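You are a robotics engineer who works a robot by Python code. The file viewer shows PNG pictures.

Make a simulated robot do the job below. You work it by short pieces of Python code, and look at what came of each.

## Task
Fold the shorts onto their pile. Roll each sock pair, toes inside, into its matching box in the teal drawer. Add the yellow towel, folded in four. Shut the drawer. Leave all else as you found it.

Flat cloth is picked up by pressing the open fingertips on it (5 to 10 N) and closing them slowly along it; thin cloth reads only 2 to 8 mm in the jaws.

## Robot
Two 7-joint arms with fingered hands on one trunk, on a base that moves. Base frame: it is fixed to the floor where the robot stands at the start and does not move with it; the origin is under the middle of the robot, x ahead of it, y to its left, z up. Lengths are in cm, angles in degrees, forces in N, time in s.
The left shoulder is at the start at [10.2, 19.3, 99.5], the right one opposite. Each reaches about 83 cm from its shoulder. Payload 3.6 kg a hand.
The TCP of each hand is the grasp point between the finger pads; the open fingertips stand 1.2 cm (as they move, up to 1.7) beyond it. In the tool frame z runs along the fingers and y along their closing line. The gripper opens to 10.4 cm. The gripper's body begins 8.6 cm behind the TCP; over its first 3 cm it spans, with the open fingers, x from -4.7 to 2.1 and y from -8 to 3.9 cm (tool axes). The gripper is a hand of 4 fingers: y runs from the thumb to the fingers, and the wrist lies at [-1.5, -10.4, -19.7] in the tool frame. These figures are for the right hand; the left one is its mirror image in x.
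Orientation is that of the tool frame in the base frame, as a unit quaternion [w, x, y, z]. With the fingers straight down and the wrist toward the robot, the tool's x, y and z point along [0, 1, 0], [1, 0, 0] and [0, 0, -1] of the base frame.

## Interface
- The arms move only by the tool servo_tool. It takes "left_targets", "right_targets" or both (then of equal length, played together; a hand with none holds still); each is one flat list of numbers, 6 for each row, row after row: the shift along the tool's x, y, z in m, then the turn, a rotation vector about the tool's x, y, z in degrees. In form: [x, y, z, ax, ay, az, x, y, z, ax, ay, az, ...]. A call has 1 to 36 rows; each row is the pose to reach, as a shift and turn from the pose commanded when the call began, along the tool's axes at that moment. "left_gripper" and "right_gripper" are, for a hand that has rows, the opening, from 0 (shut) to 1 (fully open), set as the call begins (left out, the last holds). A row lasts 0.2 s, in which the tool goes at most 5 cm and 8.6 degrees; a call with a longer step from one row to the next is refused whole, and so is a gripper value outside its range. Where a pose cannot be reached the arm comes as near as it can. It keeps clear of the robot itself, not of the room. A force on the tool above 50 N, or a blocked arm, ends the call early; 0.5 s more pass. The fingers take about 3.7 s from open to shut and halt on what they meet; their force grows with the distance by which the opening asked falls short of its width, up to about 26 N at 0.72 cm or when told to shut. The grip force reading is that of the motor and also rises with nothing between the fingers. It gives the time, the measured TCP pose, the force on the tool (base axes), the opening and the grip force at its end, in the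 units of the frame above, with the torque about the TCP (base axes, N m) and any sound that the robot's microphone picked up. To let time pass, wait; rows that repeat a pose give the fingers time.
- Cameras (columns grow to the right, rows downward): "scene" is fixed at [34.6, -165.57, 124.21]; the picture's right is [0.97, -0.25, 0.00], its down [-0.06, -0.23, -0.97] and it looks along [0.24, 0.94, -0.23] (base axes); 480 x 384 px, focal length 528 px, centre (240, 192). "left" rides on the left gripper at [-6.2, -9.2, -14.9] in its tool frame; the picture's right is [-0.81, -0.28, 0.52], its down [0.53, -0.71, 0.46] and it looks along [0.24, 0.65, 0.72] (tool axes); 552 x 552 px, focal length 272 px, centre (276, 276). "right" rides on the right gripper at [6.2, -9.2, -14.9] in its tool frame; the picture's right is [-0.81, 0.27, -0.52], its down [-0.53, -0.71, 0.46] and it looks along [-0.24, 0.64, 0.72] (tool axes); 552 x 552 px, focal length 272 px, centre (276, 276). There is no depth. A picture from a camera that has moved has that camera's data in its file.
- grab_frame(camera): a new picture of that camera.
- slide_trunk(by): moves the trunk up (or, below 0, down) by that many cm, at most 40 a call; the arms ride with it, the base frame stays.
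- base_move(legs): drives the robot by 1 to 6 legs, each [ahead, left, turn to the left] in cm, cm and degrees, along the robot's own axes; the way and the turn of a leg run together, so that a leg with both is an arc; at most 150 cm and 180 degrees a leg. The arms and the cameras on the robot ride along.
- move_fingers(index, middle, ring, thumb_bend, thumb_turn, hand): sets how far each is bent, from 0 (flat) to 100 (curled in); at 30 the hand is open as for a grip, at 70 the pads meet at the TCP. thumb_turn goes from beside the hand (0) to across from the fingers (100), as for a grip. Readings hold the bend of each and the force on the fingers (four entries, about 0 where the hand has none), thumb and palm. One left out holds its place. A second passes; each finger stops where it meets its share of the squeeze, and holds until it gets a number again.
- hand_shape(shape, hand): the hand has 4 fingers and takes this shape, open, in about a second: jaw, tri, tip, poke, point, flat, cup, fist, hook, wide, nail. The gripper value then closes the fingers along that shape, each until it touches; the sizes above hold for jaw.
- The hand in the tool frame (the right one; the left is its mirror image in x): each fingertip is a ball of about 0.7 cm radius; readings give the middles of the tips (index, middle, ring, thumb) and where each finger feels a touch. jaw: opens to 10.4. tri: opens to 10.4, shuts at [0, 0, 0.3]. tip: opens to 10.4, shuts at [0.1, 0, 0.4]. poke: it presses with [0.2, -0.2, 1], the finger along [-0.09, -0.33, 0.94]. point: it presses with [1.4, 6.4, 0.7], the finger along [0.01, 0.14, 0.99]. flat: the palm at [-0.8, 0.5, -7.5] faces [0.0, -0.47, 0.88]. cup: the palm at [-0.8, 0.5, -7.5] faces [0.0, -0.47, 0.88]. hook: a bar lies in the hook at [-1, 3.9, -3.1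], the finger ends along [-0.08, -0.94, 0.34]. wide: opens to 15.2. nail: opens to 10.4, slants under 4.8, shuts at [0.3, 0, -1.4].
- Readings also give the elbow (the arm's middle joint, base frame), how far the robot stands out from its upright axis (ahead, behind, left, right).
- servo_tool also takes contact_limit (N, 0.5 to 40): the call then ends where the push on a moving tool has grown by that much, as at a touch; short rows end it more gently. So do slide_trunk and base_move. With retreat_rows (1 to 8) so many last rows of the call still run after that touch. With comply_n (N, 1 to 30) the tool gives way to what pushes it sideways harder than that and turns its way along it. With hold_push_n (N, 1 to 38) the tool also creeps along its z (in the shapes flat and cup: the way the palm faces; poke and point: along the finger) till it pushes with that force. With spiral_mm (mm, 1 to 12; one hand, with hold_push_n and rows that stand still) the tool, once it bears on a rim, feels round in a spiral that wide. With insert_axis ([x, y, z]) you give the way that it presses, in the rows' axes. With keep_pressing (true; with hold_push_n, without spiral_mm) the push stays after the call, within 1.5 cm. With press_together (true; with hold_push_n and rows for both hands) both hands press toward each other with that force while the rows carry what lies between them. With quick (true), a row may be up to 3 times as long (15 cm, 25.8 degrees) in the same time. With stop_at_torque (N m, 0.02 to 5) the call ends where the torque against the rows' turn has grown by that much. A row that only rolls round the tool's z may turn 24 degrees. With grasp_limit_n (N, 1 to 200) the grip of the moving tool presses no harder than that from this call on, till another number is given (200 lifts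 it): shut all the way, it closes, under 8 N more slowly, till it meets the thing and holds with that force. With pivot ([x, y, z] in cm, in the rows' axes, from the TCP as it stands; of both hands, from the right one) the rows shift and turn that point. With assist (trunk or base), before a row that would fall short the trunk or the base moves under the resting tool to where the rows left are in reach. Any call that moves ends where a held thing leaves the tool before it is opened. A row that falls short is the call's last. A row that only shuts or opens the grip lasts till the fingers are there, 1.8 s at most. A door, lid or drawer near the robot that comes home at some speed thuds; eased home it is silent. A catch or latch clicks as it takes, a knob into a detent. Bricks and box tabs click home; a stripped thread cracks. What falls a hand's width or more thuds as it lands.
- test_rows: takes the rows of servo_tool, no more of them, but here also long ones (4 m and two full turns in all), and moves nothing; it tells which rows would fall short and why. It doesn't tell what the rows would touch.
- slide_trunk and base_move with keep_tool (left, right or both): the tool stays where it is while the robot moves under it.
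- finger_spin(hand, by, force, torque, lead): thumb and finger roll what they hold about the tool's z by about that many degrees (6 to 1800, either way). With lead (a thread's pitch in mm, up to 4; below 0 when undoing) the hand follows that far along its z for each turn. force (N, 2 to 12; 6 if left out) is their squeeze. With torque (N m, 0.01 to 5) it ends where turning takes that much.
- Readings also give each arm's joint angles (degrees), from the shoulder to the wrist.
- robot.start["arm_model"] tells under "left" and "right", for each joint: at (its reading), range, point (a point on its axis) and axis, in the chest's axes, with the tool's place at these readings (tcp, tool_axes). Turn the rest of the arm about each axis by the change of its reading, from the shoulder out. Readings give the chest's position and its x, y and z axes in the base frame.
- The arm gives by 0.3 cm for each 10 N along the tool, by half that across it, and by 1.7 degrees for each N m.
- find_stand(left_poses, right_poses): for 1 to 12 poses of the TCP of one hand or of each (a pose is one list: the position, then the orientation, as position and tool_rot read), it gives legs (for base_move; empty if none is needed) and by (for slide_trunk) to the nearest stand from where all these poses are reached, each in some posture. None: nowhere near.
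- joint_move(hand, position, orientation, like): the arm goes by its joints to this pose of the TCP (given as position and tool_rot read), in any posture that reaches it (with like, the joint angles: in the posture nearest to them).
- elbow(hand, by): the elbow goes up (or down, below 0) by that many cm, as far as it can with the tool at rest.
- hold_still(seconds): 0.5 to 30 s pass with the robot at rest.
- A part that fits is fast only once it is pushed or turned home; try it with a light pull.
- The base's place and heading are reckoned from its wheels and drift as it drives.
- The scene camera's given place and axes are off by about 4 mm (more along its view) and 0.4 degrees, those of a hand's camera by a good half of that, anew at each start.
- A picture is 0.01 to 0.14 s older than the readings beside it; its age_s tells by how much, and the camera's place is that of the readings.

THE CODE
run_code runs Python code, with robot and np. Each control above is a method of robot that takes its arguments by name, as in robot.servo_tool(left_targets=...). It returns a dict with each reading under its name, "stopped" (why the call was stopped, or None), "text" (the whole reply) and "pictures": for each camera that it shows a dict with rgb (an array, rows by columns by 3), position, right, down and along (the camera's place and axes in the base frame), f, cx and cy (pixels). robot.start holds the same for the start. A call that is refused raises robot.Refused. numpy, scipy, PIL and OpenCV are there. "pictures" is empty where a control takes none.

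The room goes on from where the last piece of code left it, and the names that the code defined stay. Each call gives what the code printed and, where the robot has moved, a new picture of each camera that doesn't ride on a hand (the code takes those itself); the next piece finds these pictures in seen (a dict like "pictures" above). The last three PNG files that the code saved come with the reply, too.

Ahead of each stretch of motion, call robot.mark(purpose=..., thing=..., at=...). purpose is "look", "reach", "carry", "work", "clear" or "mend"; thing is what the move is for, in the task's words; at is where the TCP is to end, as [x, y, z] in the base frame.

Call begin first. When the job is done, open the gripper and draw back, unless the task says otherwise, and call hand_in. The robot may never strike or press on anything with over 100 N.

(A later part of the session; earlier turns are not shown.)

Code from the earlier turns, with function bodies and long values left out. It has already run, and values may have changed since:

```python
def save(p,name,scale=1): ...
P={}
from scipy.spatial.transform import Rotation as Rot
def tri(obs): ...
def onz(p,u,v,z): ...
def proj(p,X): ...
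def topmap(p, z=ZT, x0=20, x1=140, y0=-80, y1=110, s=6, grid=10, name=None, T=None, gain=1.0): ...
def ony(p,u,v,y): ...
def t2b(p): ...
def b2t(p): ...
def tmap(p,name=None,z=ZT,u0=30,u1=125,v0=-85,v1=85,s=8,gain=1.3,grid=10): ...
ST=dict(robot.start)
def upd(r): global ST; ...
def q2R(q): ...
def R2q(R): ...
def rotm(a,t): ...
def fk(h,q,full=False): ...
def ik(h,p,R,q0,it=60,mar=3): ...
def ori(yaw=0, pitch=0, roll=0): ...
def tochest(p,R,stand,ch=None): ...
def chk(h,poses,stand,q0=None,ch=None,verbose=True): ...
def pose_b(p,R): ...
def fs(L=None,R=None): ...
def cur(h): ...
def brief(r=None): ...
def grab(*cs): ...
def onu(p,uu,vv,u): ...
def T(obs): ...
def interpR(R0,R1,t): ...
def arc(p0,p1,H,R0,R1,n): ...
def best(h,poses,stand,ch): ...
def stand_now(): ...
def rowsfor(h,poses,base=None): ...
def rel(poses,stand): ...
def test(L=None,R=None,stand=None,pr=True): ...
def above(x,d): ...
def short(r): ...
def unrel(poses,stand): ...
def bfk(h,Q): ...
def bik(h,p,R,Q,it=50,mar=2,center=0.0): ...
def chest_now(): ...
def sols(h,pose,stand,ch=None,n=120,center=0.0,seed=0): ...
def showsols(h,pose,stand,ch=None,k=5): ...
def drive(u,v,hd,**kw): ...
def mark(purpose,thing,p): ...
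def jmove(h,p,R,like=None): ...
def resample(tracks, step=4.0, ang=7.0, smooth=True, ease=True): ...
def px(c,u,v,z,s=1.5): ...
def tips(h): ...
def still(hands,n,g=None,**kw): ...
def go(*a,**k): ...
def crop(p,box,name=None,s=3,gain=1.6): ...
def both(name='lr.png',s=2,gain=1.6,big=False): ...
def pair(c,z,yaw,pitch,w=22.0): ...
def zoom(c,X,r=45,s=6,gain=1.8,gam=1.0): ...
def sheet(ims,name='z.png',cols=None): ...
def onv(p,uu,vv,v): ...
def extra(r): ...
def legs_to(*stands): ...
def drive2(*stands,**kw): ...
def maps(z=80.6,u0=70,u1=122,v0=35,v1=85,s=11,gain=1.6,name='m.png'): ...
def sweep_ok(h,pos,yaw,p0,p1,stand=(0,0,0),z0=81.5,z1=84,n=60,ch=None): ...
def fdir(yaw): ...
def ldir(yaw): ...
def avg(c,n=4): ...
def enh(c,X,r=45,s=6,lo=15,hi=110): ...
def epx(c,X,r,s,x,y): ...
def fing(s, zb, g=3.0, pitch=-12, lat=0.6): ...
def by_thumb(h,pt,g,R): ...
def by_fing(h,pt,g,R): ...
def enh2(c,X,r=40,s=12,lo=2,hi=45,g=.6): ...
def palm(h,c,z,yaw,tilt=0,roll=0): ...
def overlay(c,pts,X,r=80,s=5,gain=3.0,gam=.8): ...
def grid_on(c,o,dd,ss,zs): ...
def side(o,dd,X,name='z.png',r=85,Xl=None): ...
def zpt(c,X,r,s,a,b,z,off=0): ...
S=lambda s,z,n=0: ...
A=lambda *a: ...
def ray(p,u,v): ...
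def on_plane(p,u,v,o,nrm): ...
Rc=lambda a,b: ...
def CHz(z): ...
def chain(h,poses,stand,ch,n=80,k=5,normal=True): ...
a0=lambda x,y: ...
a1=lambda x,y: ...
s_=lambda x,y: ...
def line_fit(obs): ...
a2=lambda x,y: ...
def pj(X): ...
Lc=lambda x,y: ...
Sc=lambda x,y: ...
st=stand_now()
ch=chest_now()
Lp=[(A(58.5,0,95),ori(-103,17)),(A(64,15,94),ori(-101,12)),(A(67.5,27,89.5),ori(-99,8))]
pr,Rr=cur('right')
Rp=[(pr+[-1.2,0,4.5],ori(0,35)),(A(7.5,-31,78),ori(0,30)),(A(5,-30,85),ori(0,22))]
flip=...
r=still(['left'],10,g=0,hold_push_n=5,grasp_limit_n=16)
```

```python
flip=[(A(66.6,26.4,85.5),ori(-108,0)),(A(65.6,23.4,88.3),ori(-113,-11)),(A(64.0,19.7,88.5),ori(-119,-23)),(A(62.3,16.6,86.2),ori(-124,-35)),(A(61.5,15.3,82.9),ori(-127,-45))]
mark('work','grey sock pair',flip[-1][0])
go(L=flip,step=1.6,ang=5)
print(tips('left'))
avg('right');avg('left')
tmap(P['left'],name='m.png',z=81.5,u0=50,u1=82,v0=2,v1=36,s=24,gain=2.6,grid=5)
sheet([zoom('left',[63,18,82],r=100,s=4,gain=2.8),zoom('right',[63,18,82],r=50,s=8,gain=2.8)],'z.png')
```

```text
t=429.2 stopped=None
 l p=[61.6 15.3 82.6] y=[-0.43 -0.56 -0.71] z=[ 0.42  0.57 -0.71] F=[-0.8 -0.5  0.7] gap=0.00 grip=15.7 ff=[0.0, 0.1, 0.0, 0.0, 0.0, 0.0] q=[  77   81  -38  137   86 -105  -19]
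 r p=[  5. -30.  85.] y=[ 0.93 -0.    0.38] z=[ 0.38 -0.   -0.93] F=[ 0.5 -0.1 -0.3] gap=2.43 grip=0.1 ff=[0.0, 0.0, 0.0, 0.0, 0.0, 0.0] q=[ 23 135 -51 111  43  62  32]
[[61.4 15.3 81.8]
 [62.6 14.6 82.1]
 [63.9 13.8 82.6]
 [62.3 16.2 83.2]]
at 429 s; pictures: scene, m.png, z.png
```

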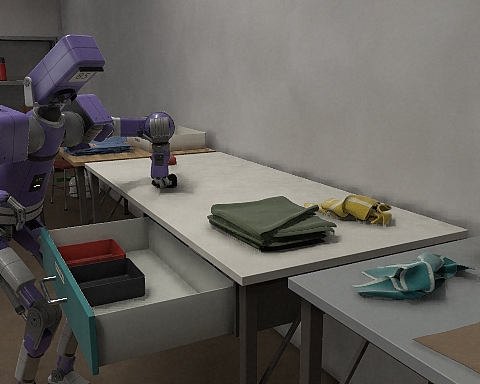

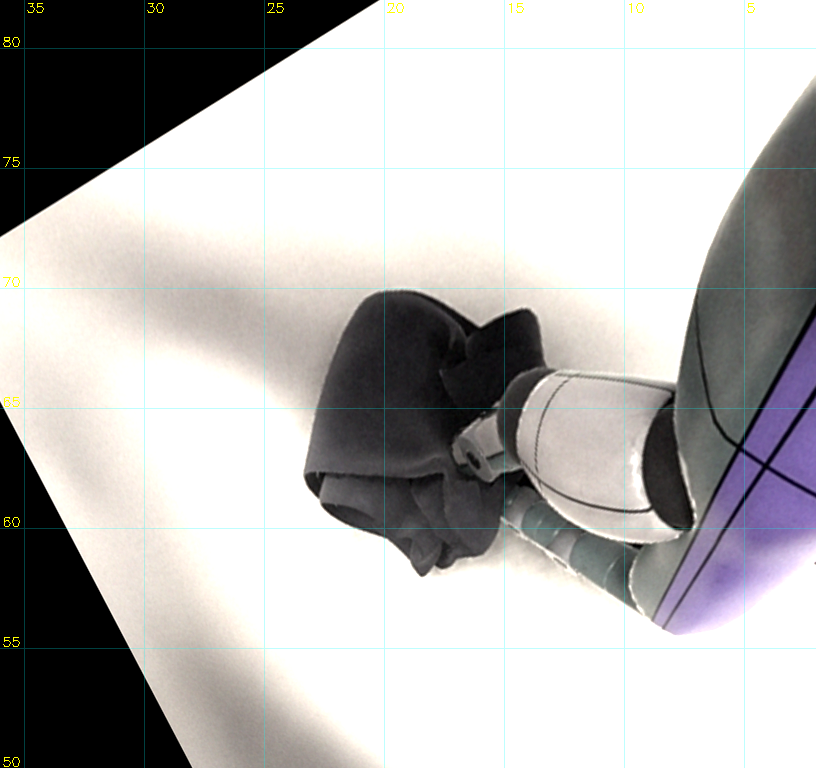

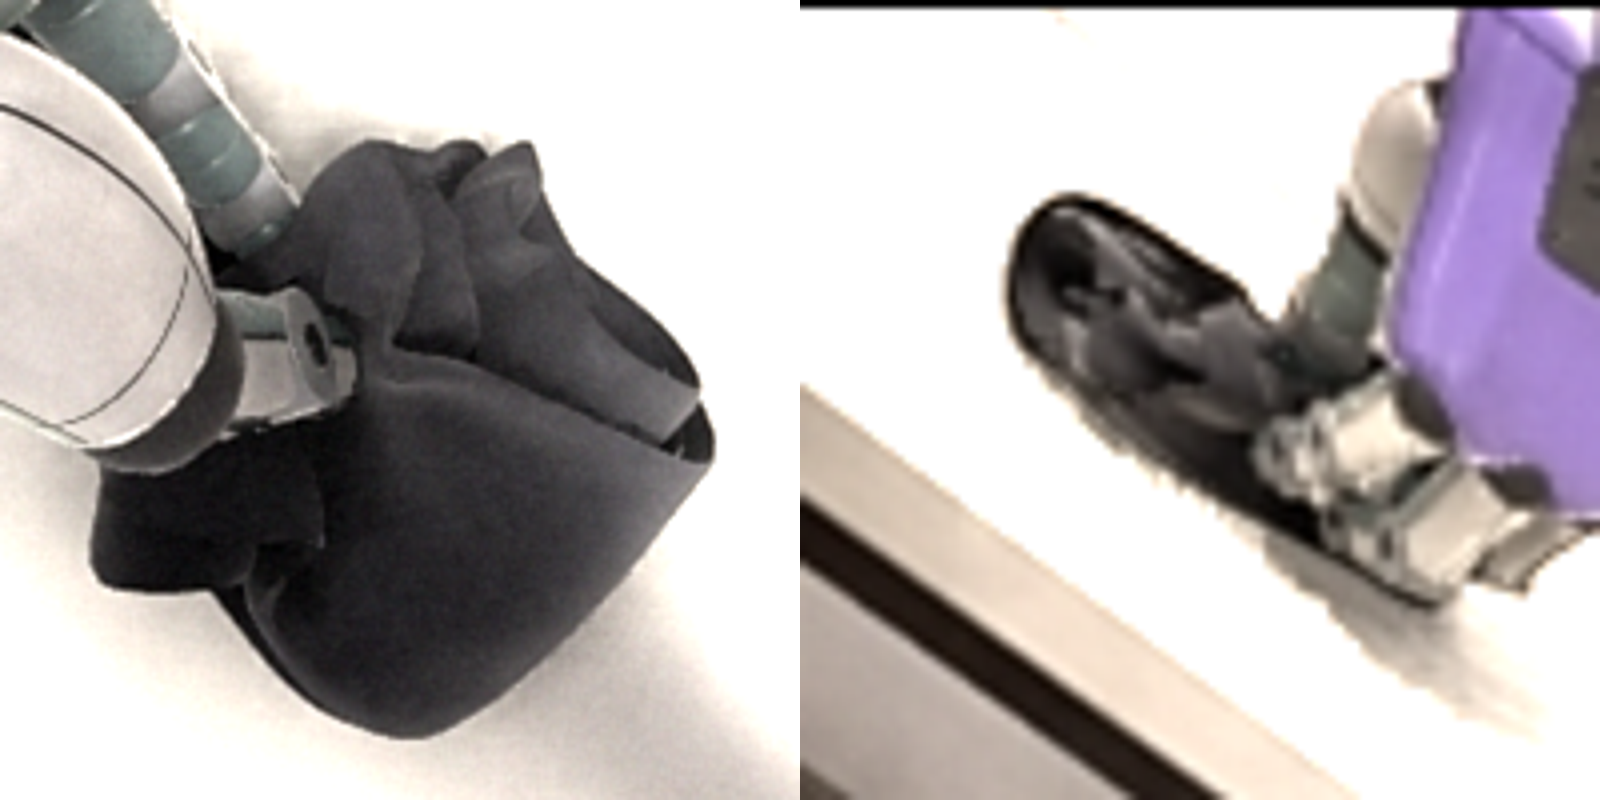

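```python
R45=ori(-127,-45);fg=cur('left')[0]+R45@A(0,.7,.38);f_=fdir(-125);print(fg)
w=[by_fing('left',fg+f_*0.5+[0,0,-.2],1.5,R45),by_fing('left',fg+f_*1.7+[0,0,-.2],2.8,R45),by_fing('left',fg+f_*3.3+[0,0,.3],4.0,ori(-127,-41))]
print([x[0].round(1) for x in w])
mark('reach','grey sock pair',A(61,15,81.7))
go(L=w,gl=0.50,step=0.7,show=False)
go(L=[(A(60,13,85.6),ori(-124,-28)),(A(60.3,13.6,86.8),ori(-120,-10))],step=2.0)
print(tips('left'))
avg('right');avg('left')
tmap(P['left'],name='m.png',z=82,u0=50,u1=82,v0=2,v1=36,s=24,gain=2.6,grid=5)
sheet([zoom('left',[63,18,82],r=100,s=4,gain=2.8),zoom('right',[63,18,82],r=40,s=10,gain=2.8)],'z.png')
```

```text
[61.43983189 15.13616742 81.84632468]
[array([61.6, 15.3, 82.9]), array([61.2, 14.7, 83.4]), array([60.6, 13.9, 84.2])]
t=432.4 stopped=None
 l p=[60.3 13.7 86.8] y=[-0.49 -0.85 -0.17] z=[ 0.08  0.15 -0.99] F=[-0.4 -0.2  0.1] gap=5.21 grip=0.0 ff=[0.1, 0.0, 0.1, 0.0, 0.0, 0.0] q=[ 85 112 -50 133 121 -62 -45]
 r p=[  5.  -29.9  85. ] y=[ 0.93 -0.    0.38] z=[ 0.38 -0.   -0.93] F=[ 0.2 -0.1 -0.3] gap=2.43 grip=0.1 ff=[0.0, 0.0, 0.0, 0.1, 0.1, 0.1] q=[ 23 135 -51 111  43  62  32]
[[58.1 11.2 85.9]
 [59.6 10.3 85.9]
 [60.9  9.4 86.2]
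 [62.  16.6 87.2]]
at 432 s; pictures: scene, m.png, z.png
```

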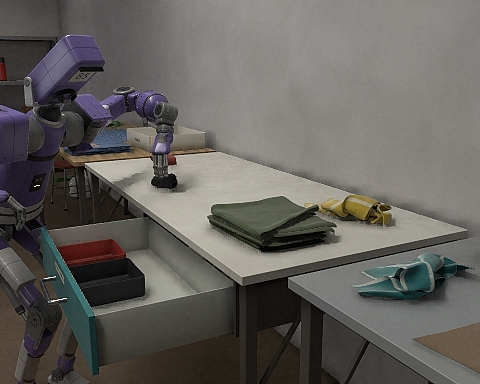

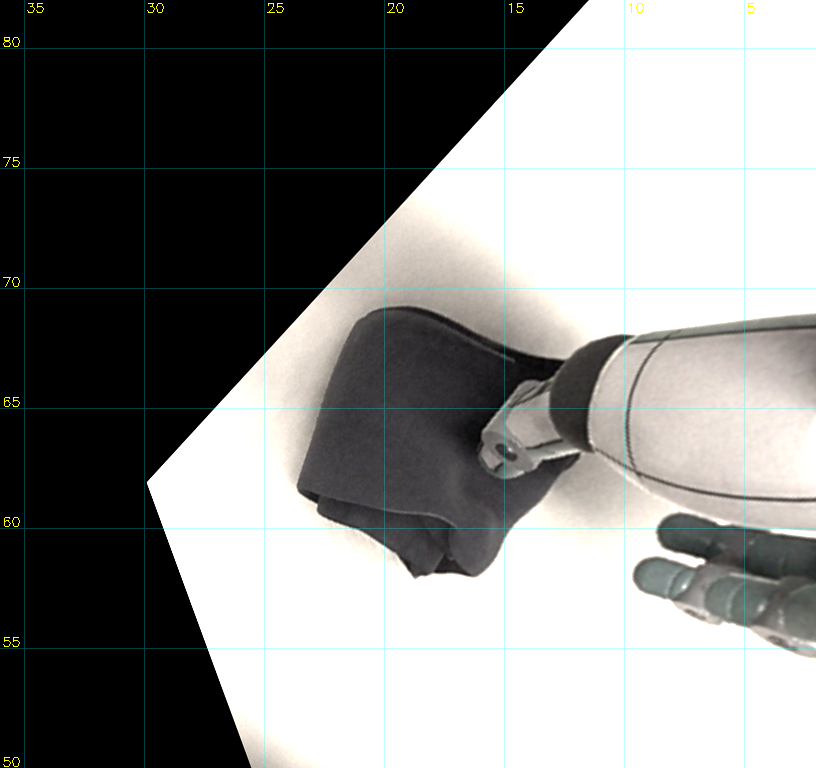

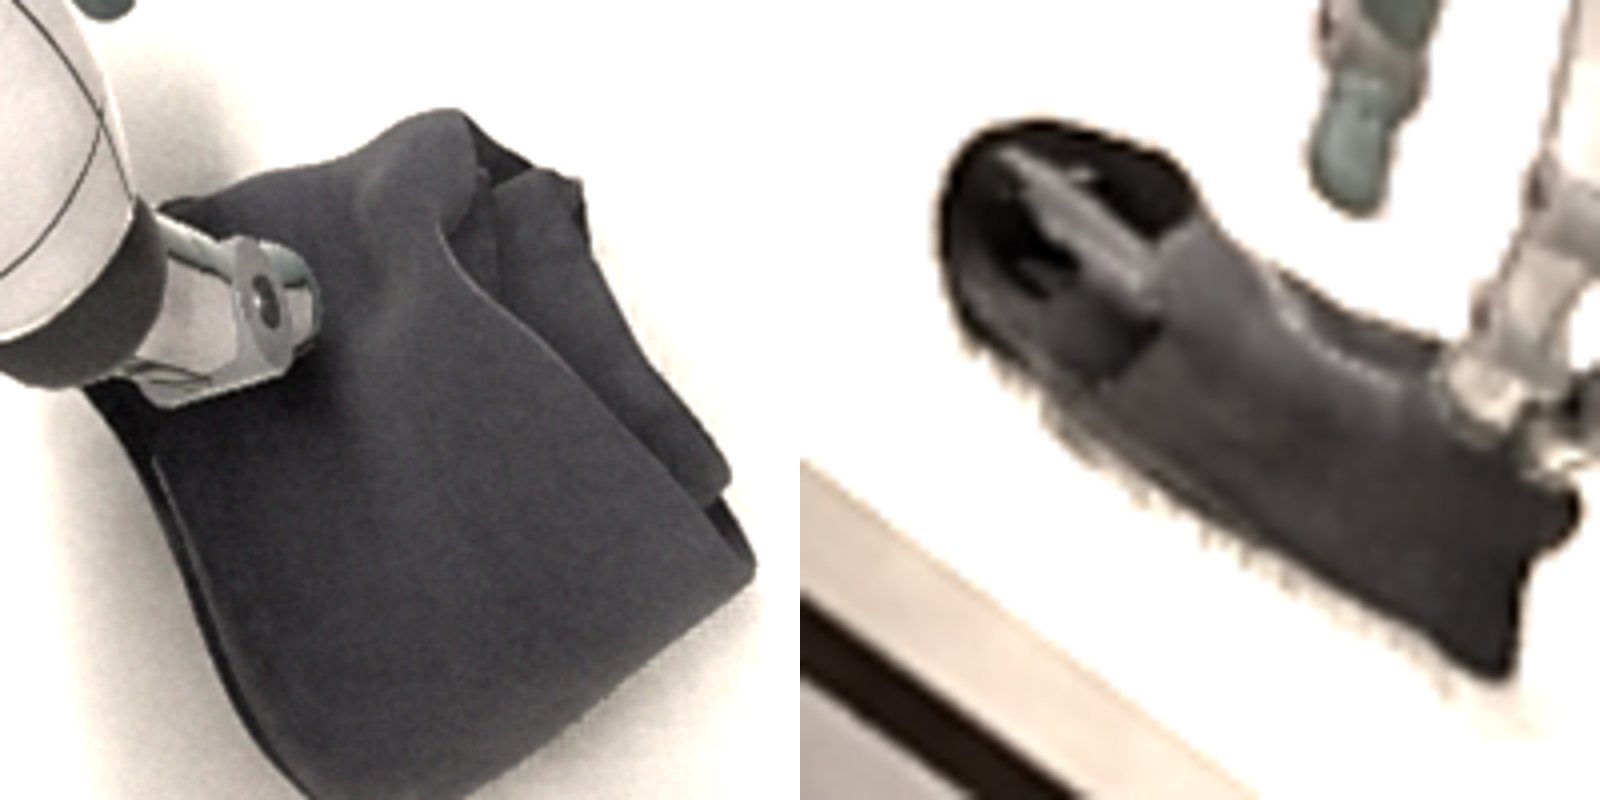

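```python
mark('reach','grey sock pair',A(64.1,20.9,82))
print(short(test([(A(64.1,20.9,81.5),ori(-110,8)),(A(60,12,92),ori(-105,0)),(A(42,-10,92),ori(-97,0)),(A(27,-32,80),ori(-92,0)),(A(27,-32,71),ori(-92,0)),(A(27,-27,64.5),ori(-92,-8))],None,pr=False)))
go(L=[(A(62,17,88),ori(-115,0)),(A(63.9,20.6,87.2),ori(-111,7)),(A(64.1,20.9,83.6),ori(-110,8))],step=2,show=False)
go(L=[(A(64.1,20.9,81.9),ori(-110,8))],step=0.6,contact_limit=4)
print(tips('left'))
r=still(['left'],10,g=0,hold_push_n=5,grasp_limit_n=16);brief(r)
print(tips('left'))
avg('right');avg('left')
sheet([zoom('left',[63,18,82],r=100,s=4,gain=2.8),zoom('right',[63,18,82],r=40,s=10,gain=2.8)],'z.png')
```

```text
left hand would fall short: row 3, 4, 5, 6 (row 3: joint 4 at its end (1 is at the shoulder); short by 14.2 cm and 5.0 degrees; another posture of the arm reaches the last pose; with assist the robot looks for a place from which the rows are in reach)
   >> stopped in row 4 (left hand): the force on the tool changed by as much as was asked; the commanded pose now lies on the row's line, as far along as the tool got
t=435.7 stopped=stopped in row 4 (left hand): the force on the tool changed by as much as was asked; the commanded pose now lies on the row's line, as far along as the tool got
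 l p=[64.2 20.9 82.4] y=[-0.34 -0.93  0.15] z=[-0.05 -0.14 -0.99] F=[-1.  -0.4  2.7] gap=5.24 grip=0.1 ff=[0.1, 0.0, 0.0, 0.0, 0.1, 0.0] q=[103 126 -87 121 142 -54 -84]
 r p=[  5.  -29.9  85. ] y=[ 0.93 -0.    0.38] z=[ 0.38 -0.   -0.93] F=[ 0.5 -0.3 -0.3] gap=2.43 grip=0.0 ff=[0.1, 0.0, 0.0, 0.0, 0.0, 0.0] q=[ 23 135 -51 111  43  62  32]
[[62.4 18.  82.5]
 [64.  17.4 82.5]
 [65.5 16.8 82.9]
 [65.3 24.  81.6]]
   >> left_mean force: [-1.0, -1.83, 5.52]
   >> right_mean force: [0.36, -0.16, -0.25]
t=439.7 stopped=None
 l p=[64.1 20.8 82.6] y=[-0.35 -0.93  0.15] z=[-0.05 -0.14 -0.99] F=[-1.5 -1.5  5.3] gap=1.10 grip=15.8 ff=[0.0, 0.0, 0.0, 0.0, 0.0, 0.0] q=[103 126 -87 121 142 -54 -83]
 r p=[  5. -30.  85.] y=[ 0.93 -0.    0.38] z=[ 0.38 -0.   -0.93] F=[ 0.3 -0.1 -0.5] gap=2.43 grip=0.1 ff=[0.1, 0.0, 0.0, 0.0, 0.0, 0.1] q=[ 23 135 -51 111  43  62  32]
[[63.1 19.5 82.4]
 [64.7 19.1 82.3]
 [66.5 19.  82.6]
 [64.6 21.9 82.1]]
at 440 s; pictures: scene, z.png
```

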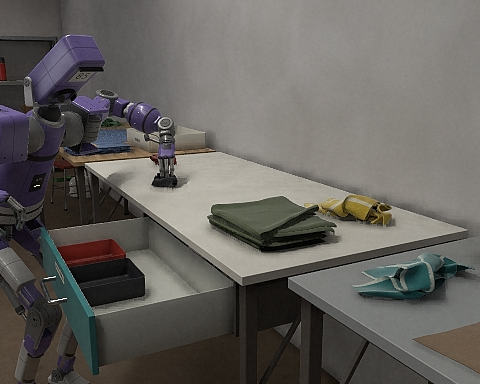

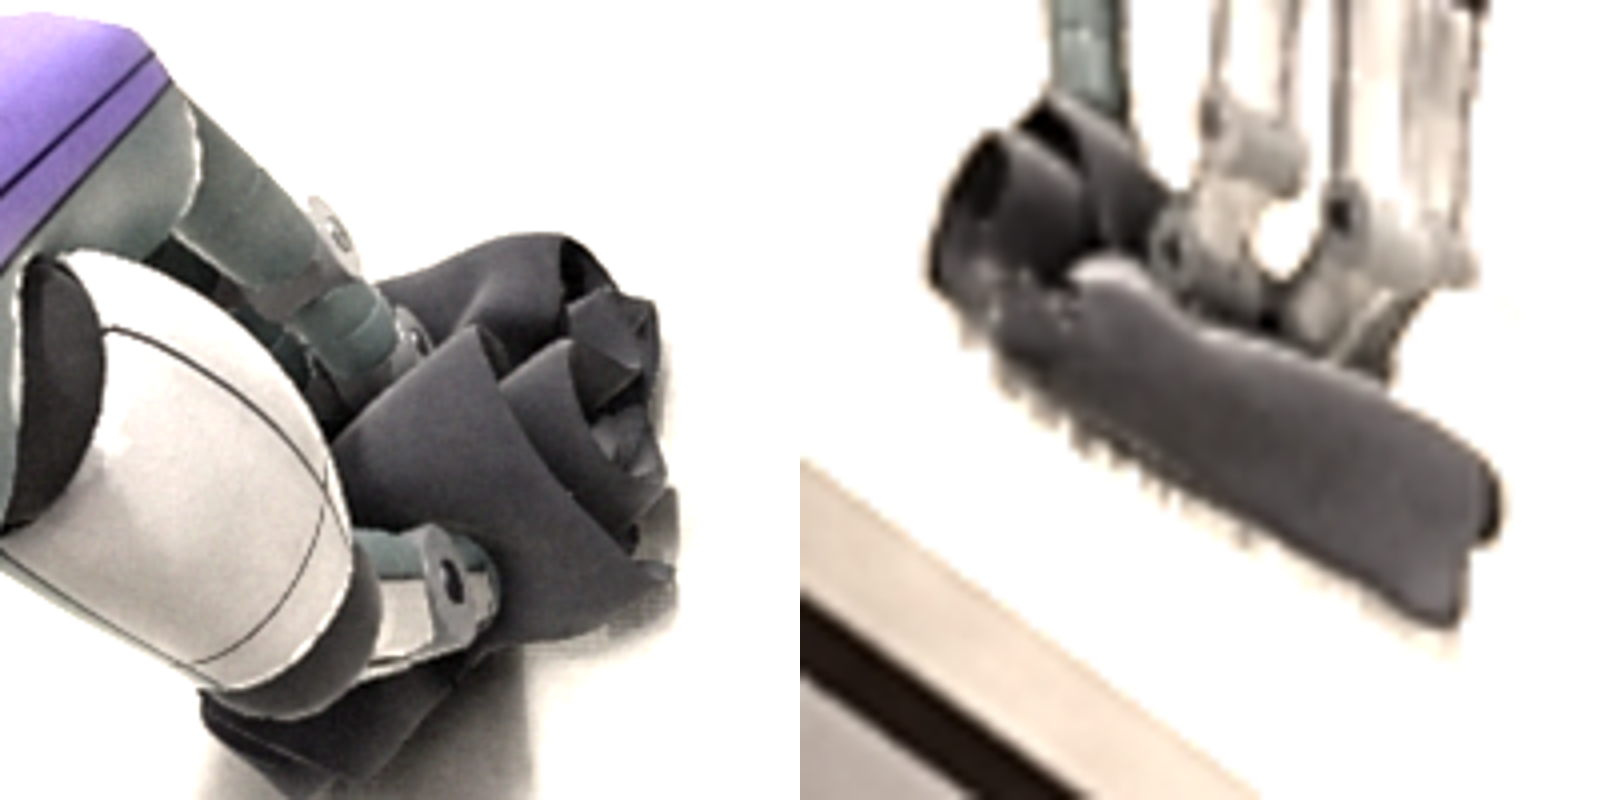

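```python
Lp=[(A(63.5,18.5,87),ori(-109,6)),(A(62,10,92),ori(-105,5)),(A(57,-8,92),ori(-100,5)),(A(46,-24,91),ori(-95,4)),(A(33,-31,85),ori(-92,2)),(A(27,-31.5,77),ori(-92,0))]
print(short(test(Lp+[(A(27,-31.5,71),ori(-92,0)),(A(27,-27,64.5),ori(-92,-8))],None,pr=False)))
mark('carry','grey sock pair',A(27,-27,65))
go(L=Lp,step=3.0)
print(tips('left'),b2t(ST['left_elbow']))
avg('right');avg('left');avg('scene')
sheet([zoom('left',[27,-29,68],r=150,s=2,gain=2.8),zoom('right',[27,-30,72],r=100,s=3,gain=2.5),zoom('scene',[27,-30,72],r=50,s=6,gain=2.2)],'z.png')
```

```text
every row is in reach
t=445.8 stopped=None
 l p=[ 27.2 -31.5  76.4] y=[-0.03 -1.   -0.  ] z=[-0.  0. -1.] F=[-0.3 -0.4 -0.4] gap=1.06 grip=16.3 ff=[0.1, 0.0, 0.0, 0.0, 0.1, 0.0] q=[101  -3 -77  88  37 -77  48]
 r p=[  5. -30.  85.] y=[ 0.93 -0.    0.38] z=[ 0.38 -0.   -0.93] F=[-0.2 -0.4 -0.1] gap=2.43 grip=0.1 ff=[0.0, 0.0, 0.0, 0.0, 0.1, 0.0] q=[ 23 135 -51 111  43  62  32]
[[ 26.6 -32.9  76. ]
 [ 28.2 -32.9  75.9]
 [ 30.  -32.5  76.2]
 [ 27.4 -30.3  76.1]] [49.20069794 -1.03020502 91.4       ]
at 446 s; pictures: scene, z.png
```

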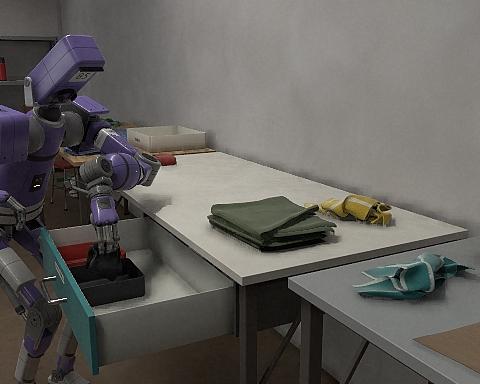

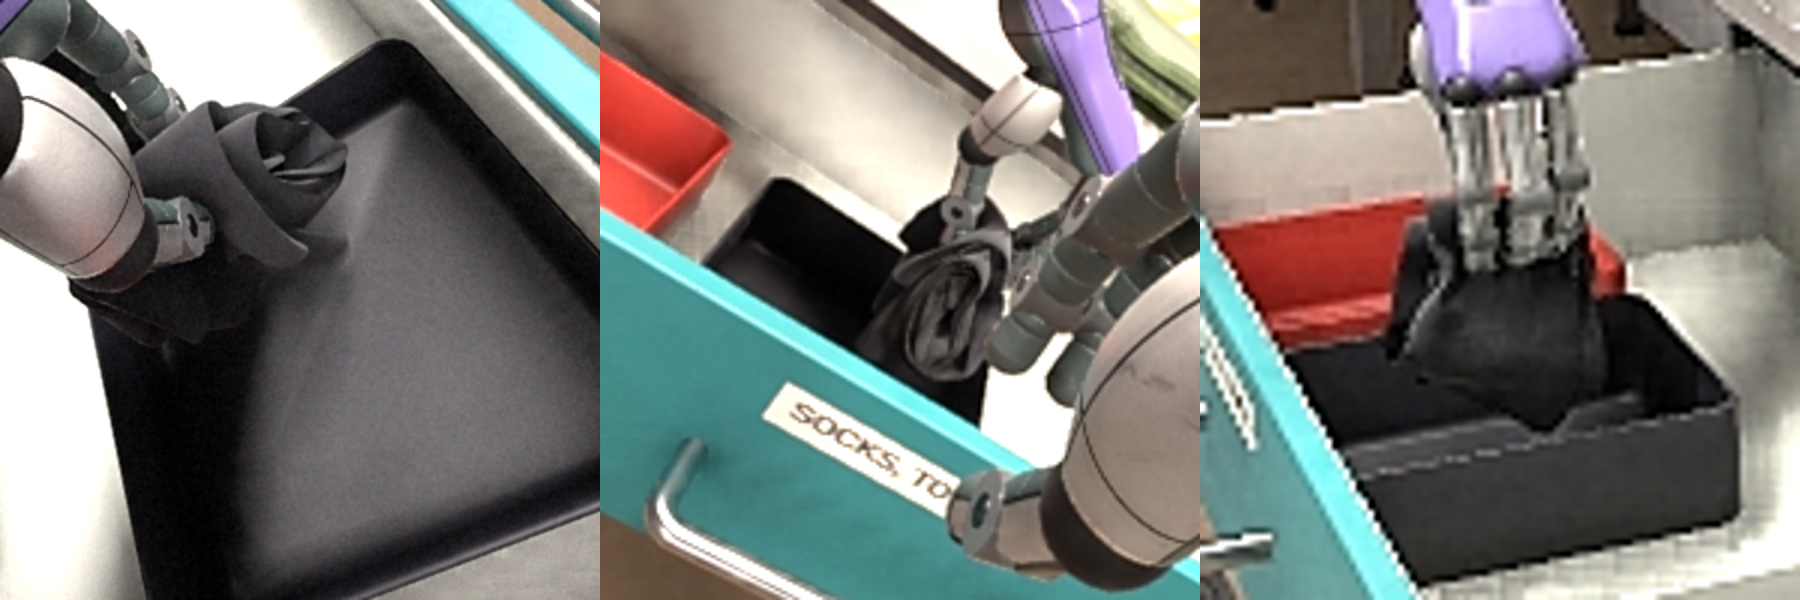

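```python
avg('right',8)
overlay('right',grid_on('right',A(23,-31.5),A(0,1),range(-6,8,2),[64,66,68,70,72,74,76]),[25,-30,72],r=50,s=12,gain=3.5,gam=.7).save('z.png')
st=stand_now();ch=chest_now()
def elbow_pred(h,poses,k=4):
    Q=np.array([ST[h+'_joints'] if h+'_joints' in ST else ST[[x for x in ST if x.startswith(h) and 'joint' in x and 'angle' in x][0]]],float);prev=cur(h);st=stand_now();ch=chest_now()
    Rz=Rot.from_euler('z',st[2],degrees=True).as_matrix()
    for p1,R1 in poses:
        p0,R0=prev;rv=Rot.from_matrix(R1@R0.T).as_rotvec()
        for t in np.linspace(0,1,k+1)[1:]:
            pc,Rc=tochest(p0+(p1-p0)*t,Rot.from_rotvec(rv*t).as_matrix()@R0,st,ch);Q,e,pts=bik(h,pc,Rc,Q,it=12)
        W=(pts[0]@ch[1].T+ch[0])@Rz.T+[st[0],st[1],0];print(p1,'elb',W[3].round(),'wr',W[5].round(),Q[0].round().astype(int),e.round(1));prev=(p1,R1)
print([x for x in ST if x.startswith('left')])
elbow_pred('left',[cur('left'),(A(27,-30,71),ori(-92,20)),(A(27,-27,65),ori(-92,-8))])
```

```text
['left_position', 'left_tool_rot', 'left_force', 'left_moment', 'left_finger_gap', 'left_grip_force', 'left_shape', 'left_bend', 'left_finger forces', 'left_fingertips', 'left_joint angles', 'left_elbow', "left joints allow a turn about the tool's z of", 'left_mean force', 'left hand out of reach, approached as far as the arm can', 'left_touch']
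[ 27.22008304 -31.54703757  76.39      ] elb [49. -1. 91.] wr [ 29. -21.  96.] [101  -3 -77  88  37 -77  49] [0.]
[ 27. -30.  71.] elb [52.  5. 85.] wr [ 29. -13.  86.] [ 88   7 -86 100   4 -64  63] [0.]
[ 27. -27.  65.] elb [49.  1. 87.] wr [ 29. -19.  86.] [ 93  -1 -85  85  34 -72  50] [0.]
at 447 s; pictures: z.png
```

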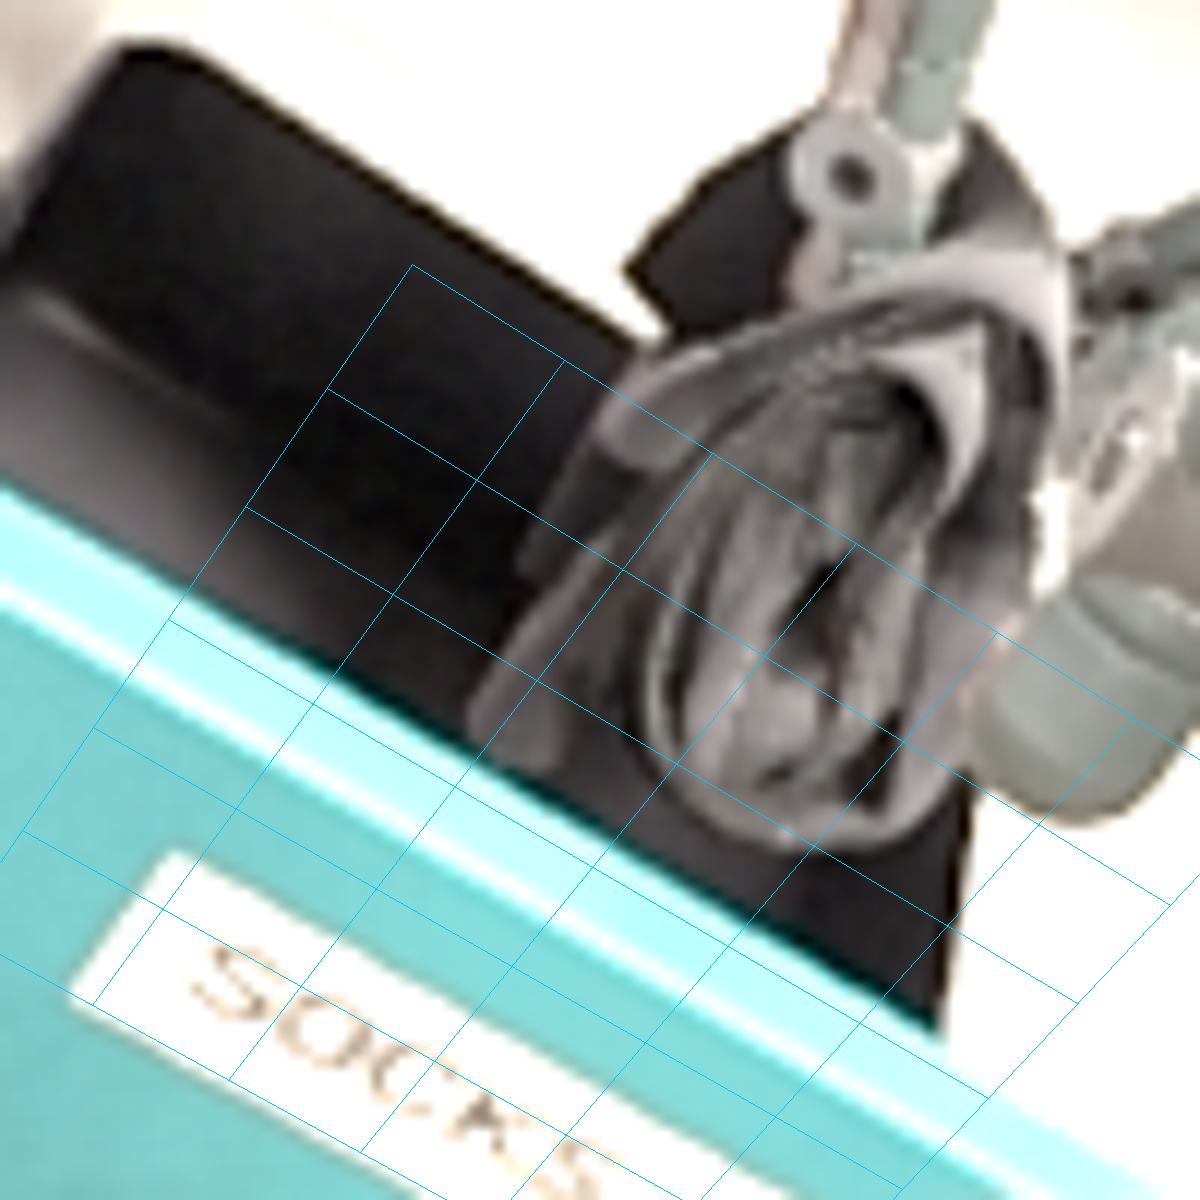

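```python
r=upd(robot.elbow(hand='left',by=10));extra(r);brief(r);print(b2t(ST['left_elbow']))
Lp=[(A(27,-29.6,72.5),ori(-92,15)),(A(27,-29,69.6),ori(-92,20)),(A(27,-27.6,67.4),ori(-92,14)),(A(27,-26.8,65.8),ori(-92,3))]
elbow_pred('left',Lp);print(short(test(Lp,None,pr=False)))
```

```text
t=448.2 stopped=None
 l p=[ 27.3 -31.6  76.4] y=[-0.03 -1.   -0.  ] z=[-0.  0. -1.] F=[-0.3 -0.3 -0.3] gap=1.06 grip=16.1 ff=[0.0, 0.1, 0.1, 0.0, 0.0, 0.0] q=[121  -2 -98  88  52 -62  65]
 r p=[  5. -30.  85.] y=[ 0.93 -0.    0.38] z=[ 0.38 -0.   -0.93] F=[ 0.2 -0.1 -0.3] gap=2.43 grip=0.0 ff=[0.1, 0.1, 0.1, 0.0, 0.0, 0.0] q=[ 23 136 -51 111  43  63  32]
[ 51.0395326   -2.80465905 100.6       ]
[ 27.  -29.6  72.5] elb [53. -1. 96.] wr [ 29. -14.  89.] [ 113    4 -105  101   20  -62   84] [0.]
[ 27.  -29.   69.6] elb [53.  1. 93.] wr [ 29. -12.  85.] [ 107    5 -108  101    7  -61   89] [0.]
[ 27.  -27.6  67.4] elb [53.  1. 93.] wr [ 29. -13.  84.] [ 107    5 -109  100   14  -61   87] [0.]
[ 27.  -26.8  65.8] elb [52. -1. 94.] wr [ 29. -15.  85.] [ 110    2 -109   95   30  -59   79] [0.]
every row is in reach
at 448 s; pictures: scene
```

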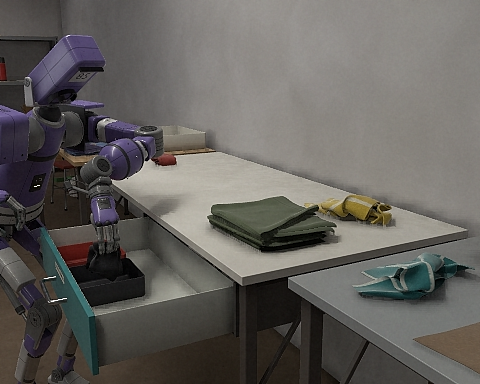

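```python
go(L=Lp[:2],step=1.6,ang=5,show=False)
go(L=Lp[2:],step=0.8,ang=4,contact_limit=4)
print(tips('left'),b2t(ST['left_elbow']))
avg('right');avg('left');avg('scene')
sheet([zoom('left',[27,-29,65],r=150,s=3,gain=3.2,gam=.8),zoom('scene',[27,-30,68],r=45,s=10,gain=2.5)],'z.png')
```

```text
t=452.2 stopped=None
 l p=[ 26.9 -26.8  66. ] y=[-0.04 -1.    0.05] z=[-0.   -0.05 -1.  ] F=[-0.7 -1.3  3.1] gap=1.10 grip=16.2 ff=[0.1, 0.0, 0.0, 0.1, 0.0, 0.1] q=[ 110    2 -109   94   31  -59   79]
 r p=[  5. -30.  85.] y=[ 0.93 -0.    0.38] z=[ 0.38 -0.   -0.93] F=[ 0.1 -0.1 -0.1] gap=2.43 grip=0.1 ff=[0.0, 0.0, 0.1, 0.1, 0.0, 0.0] q=[ 23 136 -51 111  43  62  32]
[[ 26.3 -28.2  65.7]
 [ 28.  -28.1  65.8]
 [ 29.7 -27.8  65.9]
 [ 27.1 -25.7  65.7]] [52.01259113 -0.87770366 94.5       ]
at 453 s; pictures: scene, z.png
```

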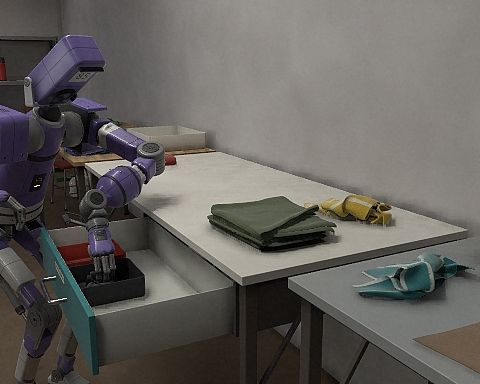

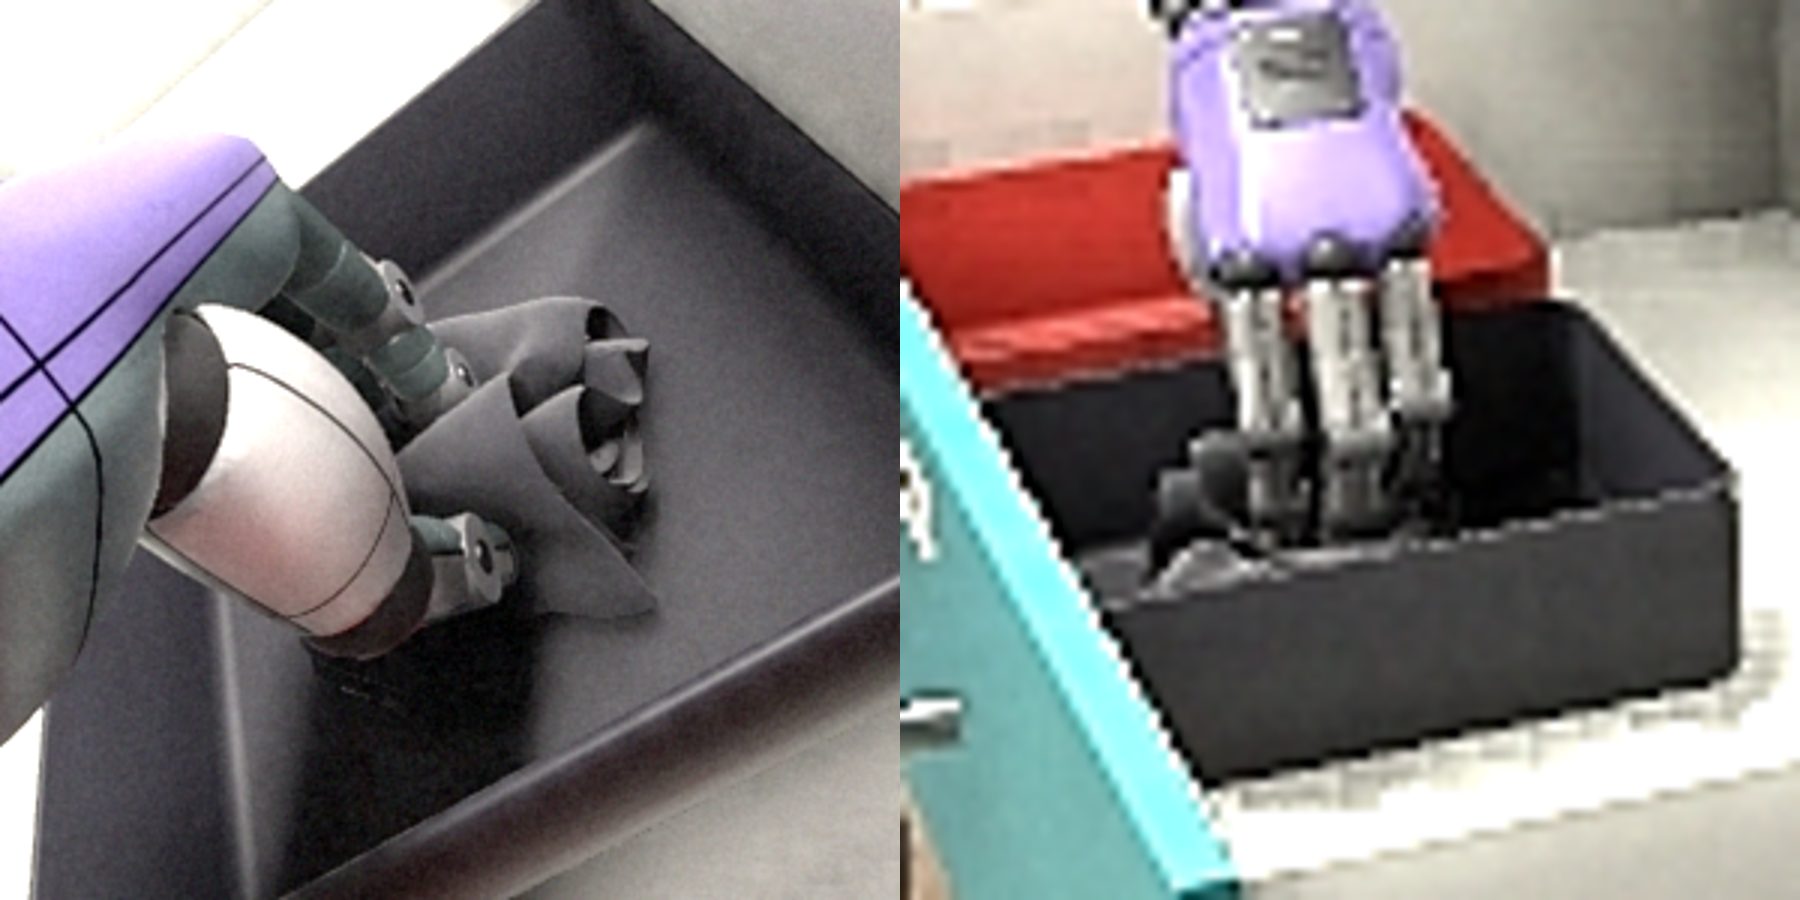

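```python
mark('clear','grey sock pair',A(28,-27,78))
go(L=[(A(26.9,-26.9,66.2),ori(-92,3)),(A(26.9,-27,66.6),ori(-92,2)),(A(26.9,-27,67.6),ori(-92,1))],gl=0.42,step=0.25,show=False)
go(L=[(A(27,-27,72),ori(-92,0)),(A(28,-27,77),ori(-92,0))],step=2.5)
avg('right');avg('left',6)
sheet([zoom('left',[27,-29,65],r=100,s=4,gain=3.2,gam=.8),zoom('right',[27,-29,67],r=50,s=8,gain=3.5,gam=.7)],'z.png')
```

```text
t=455.9 stopped=None
 l p=[ 28.1 -27.   77. ] y=[-0.03 -1.   -0.01] z=[-0.    0.01 -1.  ] F=[-0.7 -0.3  0. ] gap=4.48 grip=0.1 ff=[0.0, 0.0, 0.0, 0.0, 0.0, 0.0] q=[ 123    4 -100  101   50  -65   72]
 r p=[  5. -30.  85.] y=[ 0.93 -0.    0.38] z=[ 0.38 -0.   -0.93] F=[ 0.1 -0.2 -0.3] gap=2.43 grip=0.2 ff=[0.1, 0.0, 0.0, 0.0, 0.0, 0.0] q=[ 23 135 -51 111  43  62  32]
at 456 s; pictures: scene, z.png
```

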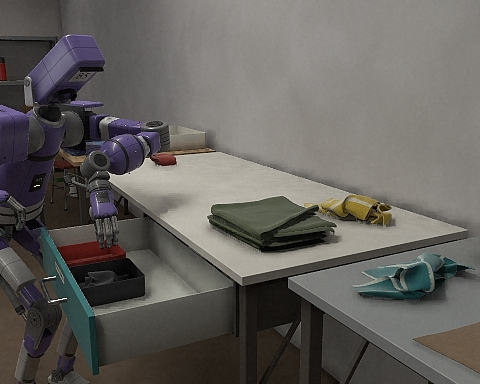

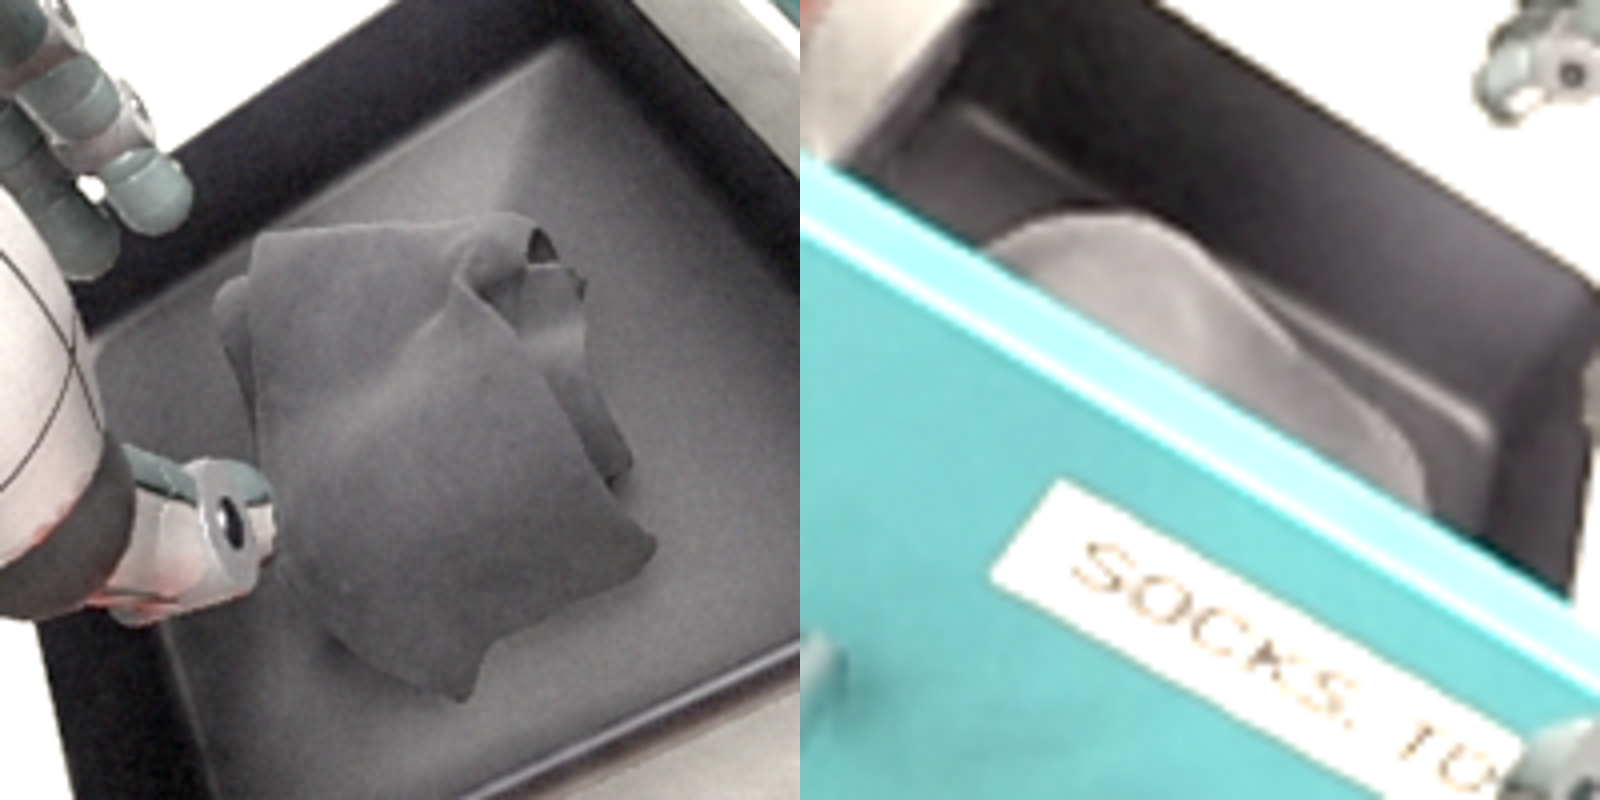

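```python
st=stand_now();ch=chest_now()
up=[(A(34,-28,88),ori(-88,3)),(A(52,-15,93),ori(-70,5))]
va=up+[(A(70,10,94),ori(-20,5)),(A(79,40,93),ori(45,5)),(A(79,60,88),ori(88,8)),(A(79,60,81.7),ori(88,8)),(A(78,55,93),ori(80,5)),(A(68,10,93),ori(20,5)),(A(48,-15,92),ori(-30,0))]
elbow_pred('left',va)
print(short(test(va,None,pr=False)))
for yw,p_ in [(-92,A(27.7,-8,65.7)),(180,A(30,-8.6,65.7)),(-135,A(29,-7.5,65.7)),(88,A(27.7,-11,65.7)),(45,A(26,-10,65.7)),(0,A(26,-8.6,65.7))]:
    print(yw,chain('left',[(p_+[0,0,14],ori(yw,10)),(p_,ori(yw,0))],st,ch))
for yw in (-92,-70,88): 
    for roll in (0,20,-20): print(yw,roll,chain('left',[(A(79,60,88),ori(yw,0,roll)),(A(79,60,81.7),ori(yw,0,roll))],st,ch,normal=False))
```

```text
[ 34. -28.  88.] elb [ 58.   2. 108.] wr [ 35. -16. 107.] [134  13 -92 104  61 -69  66] [0.]
[ 52. -15.  93.] elb [ 67.  20. 109.] wr [ 49.  -3. 112.] [140  50 -90 128  66 -75  68] [0.]
[70. 10. 94.] elb [ 62.  43. 104.] wr [ 59.  16. 113.] [148  96 -89 140  65 -97  73] [0.]
[79. 40. 93.] elb [ 51.  53. 102.] wr [ 69.  32. 112.] [ 136  123  -79  121   51 -110   83] [0.]
[79. 60. 88.] elb [ 49.  53. 102.] wr [ 77.  47. 106.] [ 134  127  -87   91   40 -108   95] [0.]
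[79.  60.  81.7] elb [ 49.  53. 100.] wr [ 77.  47. 100.] [ 138  128  -99   91   39 -102  102] [0.]
[78. 55. 93.] elb [ 48.  54. 105.] wr [ 74.  43. 112.] [ 125  129  -76  101   50 -112   94] [0.]
[68. 10. 93.] elb [ 63.  35. 118.] wr [ 56.   7. 112.] [  21  118   23  137   81 -102  130] [0.]
[ 48. -15.  92.] elb [ 64.  13. 115.] wr [ 43.  -7. 112.] [-29 145  79 124  76 -96 117] [5.]
left hand would fall short: row 9 (row 9: joint 2 at its end (1 is at the shoulder); short by 3.3 cm and 5.0 degrees; another posture of the arm reaches the last pose; with assist the robot looks for a place from which the rows are in reach)
-92 none at 0 (4.3)
180 27 [ 99  31 -72 117 103 -69 -46] [ 90  27 -84 109  84 -64 -50]
-135 none at 0 (0.4)
88 10 [ 130  -13 -107   76  -46  105   49] [ 116  -12 -115   76  -65   89   48]
45 none at 0 (1.2)
0 none at 0 (1.8)
-92 0 none at 0 (3.3)
-92 20 21 [  92  119 -115   32    5   94   37] [ 106  117 -122   32   -2   89   36]
-92 -20 none at 0 (8.0)
-70 0 none at 0 (0.6)
-70 20 24 [-37  47 107  60 -78  91  86] [-32  44  97  60 -77  85  81]
-70 -20 none at 0 (6.4)
88 0 38 [105  48  82  87 -81 -77  13] [101  44  92  87 -80 -68  15]
88 20 42 [ 121   52   82   66 -115  -73   22] [ 110   50   92   66 -110  -70   25]
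88 -20 42 [113  44  87 102 -65 -66   3] [110  42  98 102 -59 -59   1]
at 456 s; pictures: scene
```

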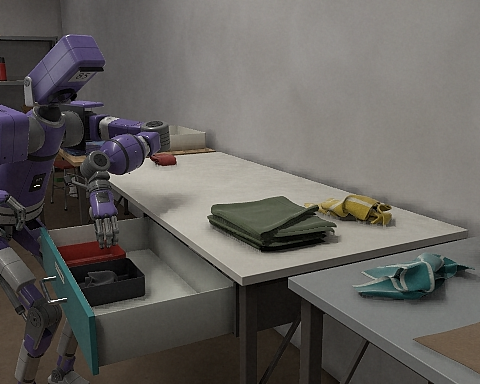

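```python
def path_red(roll,yw):
    return [(A(78.5,60,81.7),ori(-90,-8,roll)),(A(77,55,93),ori(-92,-3,roll*.7)),(A(68,20,93),ori(-110,0,0)),(A(52,-6,92),ori((yw-110)/2,0)),(A(33,-9,84),ori(yw,-8)),(A(28,-8.6,72),ori(yw,-18)),(A(24.5,-8.6,65.7),ori(yw,-5))]
for st_ in [stand_now(),(16,27,-55),(18,30,-50),(20,27,-45)]:
    for roll in (10,20):
        for yw in (-180,-160):
            print(np.round(st_),roll,yw,chain('left',path_red(roll,yw)[::-1],st_,ch,k=4))
```

```text
[ 16.  22. -56.] 10 -180 13 [  87   17  -84  110 -108   71  142] [118 121 -99  40 -45  89  58]
[ 16.  22. -56.] 10 -160 13 [ 72  17 -72 117  53 -78 -22] [ 125  121  -95   40  125  -92 -119]
[ 16.  22. -56.] 20 -180 13 [ 105   16 -102  110   81  -53  -33] [ 135  131  -89   54  115  -87 -117]
[ 16.  22. -56.] 20 -160 14 [ 109   17 -109  117   64  -45    1] [ 136  131  -89   54  114  -87 -117]
[ 16  27 -55] 10 -180 17 [104   9 -98  96  88 -56 -42] [ 128  128  -92   63  119  -86 -104]
[ 16  27 -55] 10 -160 17 [ 108   11 -104  104   74  -46  -11] [ 129  128  -92   63  119  -86 -104]
[ 16  27 -55] 20 -180 11 [  89    9  -82   96 -104   71  135] [122 135 -95  73 -52  71  69]
[ 16  27 -55] 20 -160 11 [ 87  12 -82 104  63 -67 -21] [ 128  136  -93   73  121  -75 -108]
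[ 18  30 -50] 10 -180 18 [ 97  -4 -91  82  85 -65 -49] [122 128 -92  80 123 -76 -96]
[ 18  30 -50] 10 -160 18 [ 99   0 -95  91  74 -56 -21] [122 128 -92  80 123 -76 -96]
[ 18  30 -50] 20 -180 12 [  87   -5  -79   82 -106   76  129] [118 135 -94  88 -52  63  77]
[ 18  30 -50] 20 -160 12 [ 74  -3 -68  91  54 -80 -34] [ 121  135  -94   88  125  -65 -101]
[ 20  27 -45] 10 -180 13 [ 89  -8 -87  86  76 -72 -47] [ 117  126  -92   81  127  -75 -100]
[ 20  27 -45] 10 -160 15 [ 96  -4 -96  94  70 -58 -18] [118 126 -92  81 126 -76 -99]
[ 20  27 -45] 20 -180 13 [ 89  -8 -87  86  76 -72 -47] [ 123  133  -94   89  123  -67 -102]
[ 20  27 -45] 20 -160 14 [ 96  -4 -96  94  70 -58 -18] [ 125  133  -94   89  122  -68 -102]
at 456 s; pictures: none, as the robot has not moved
```

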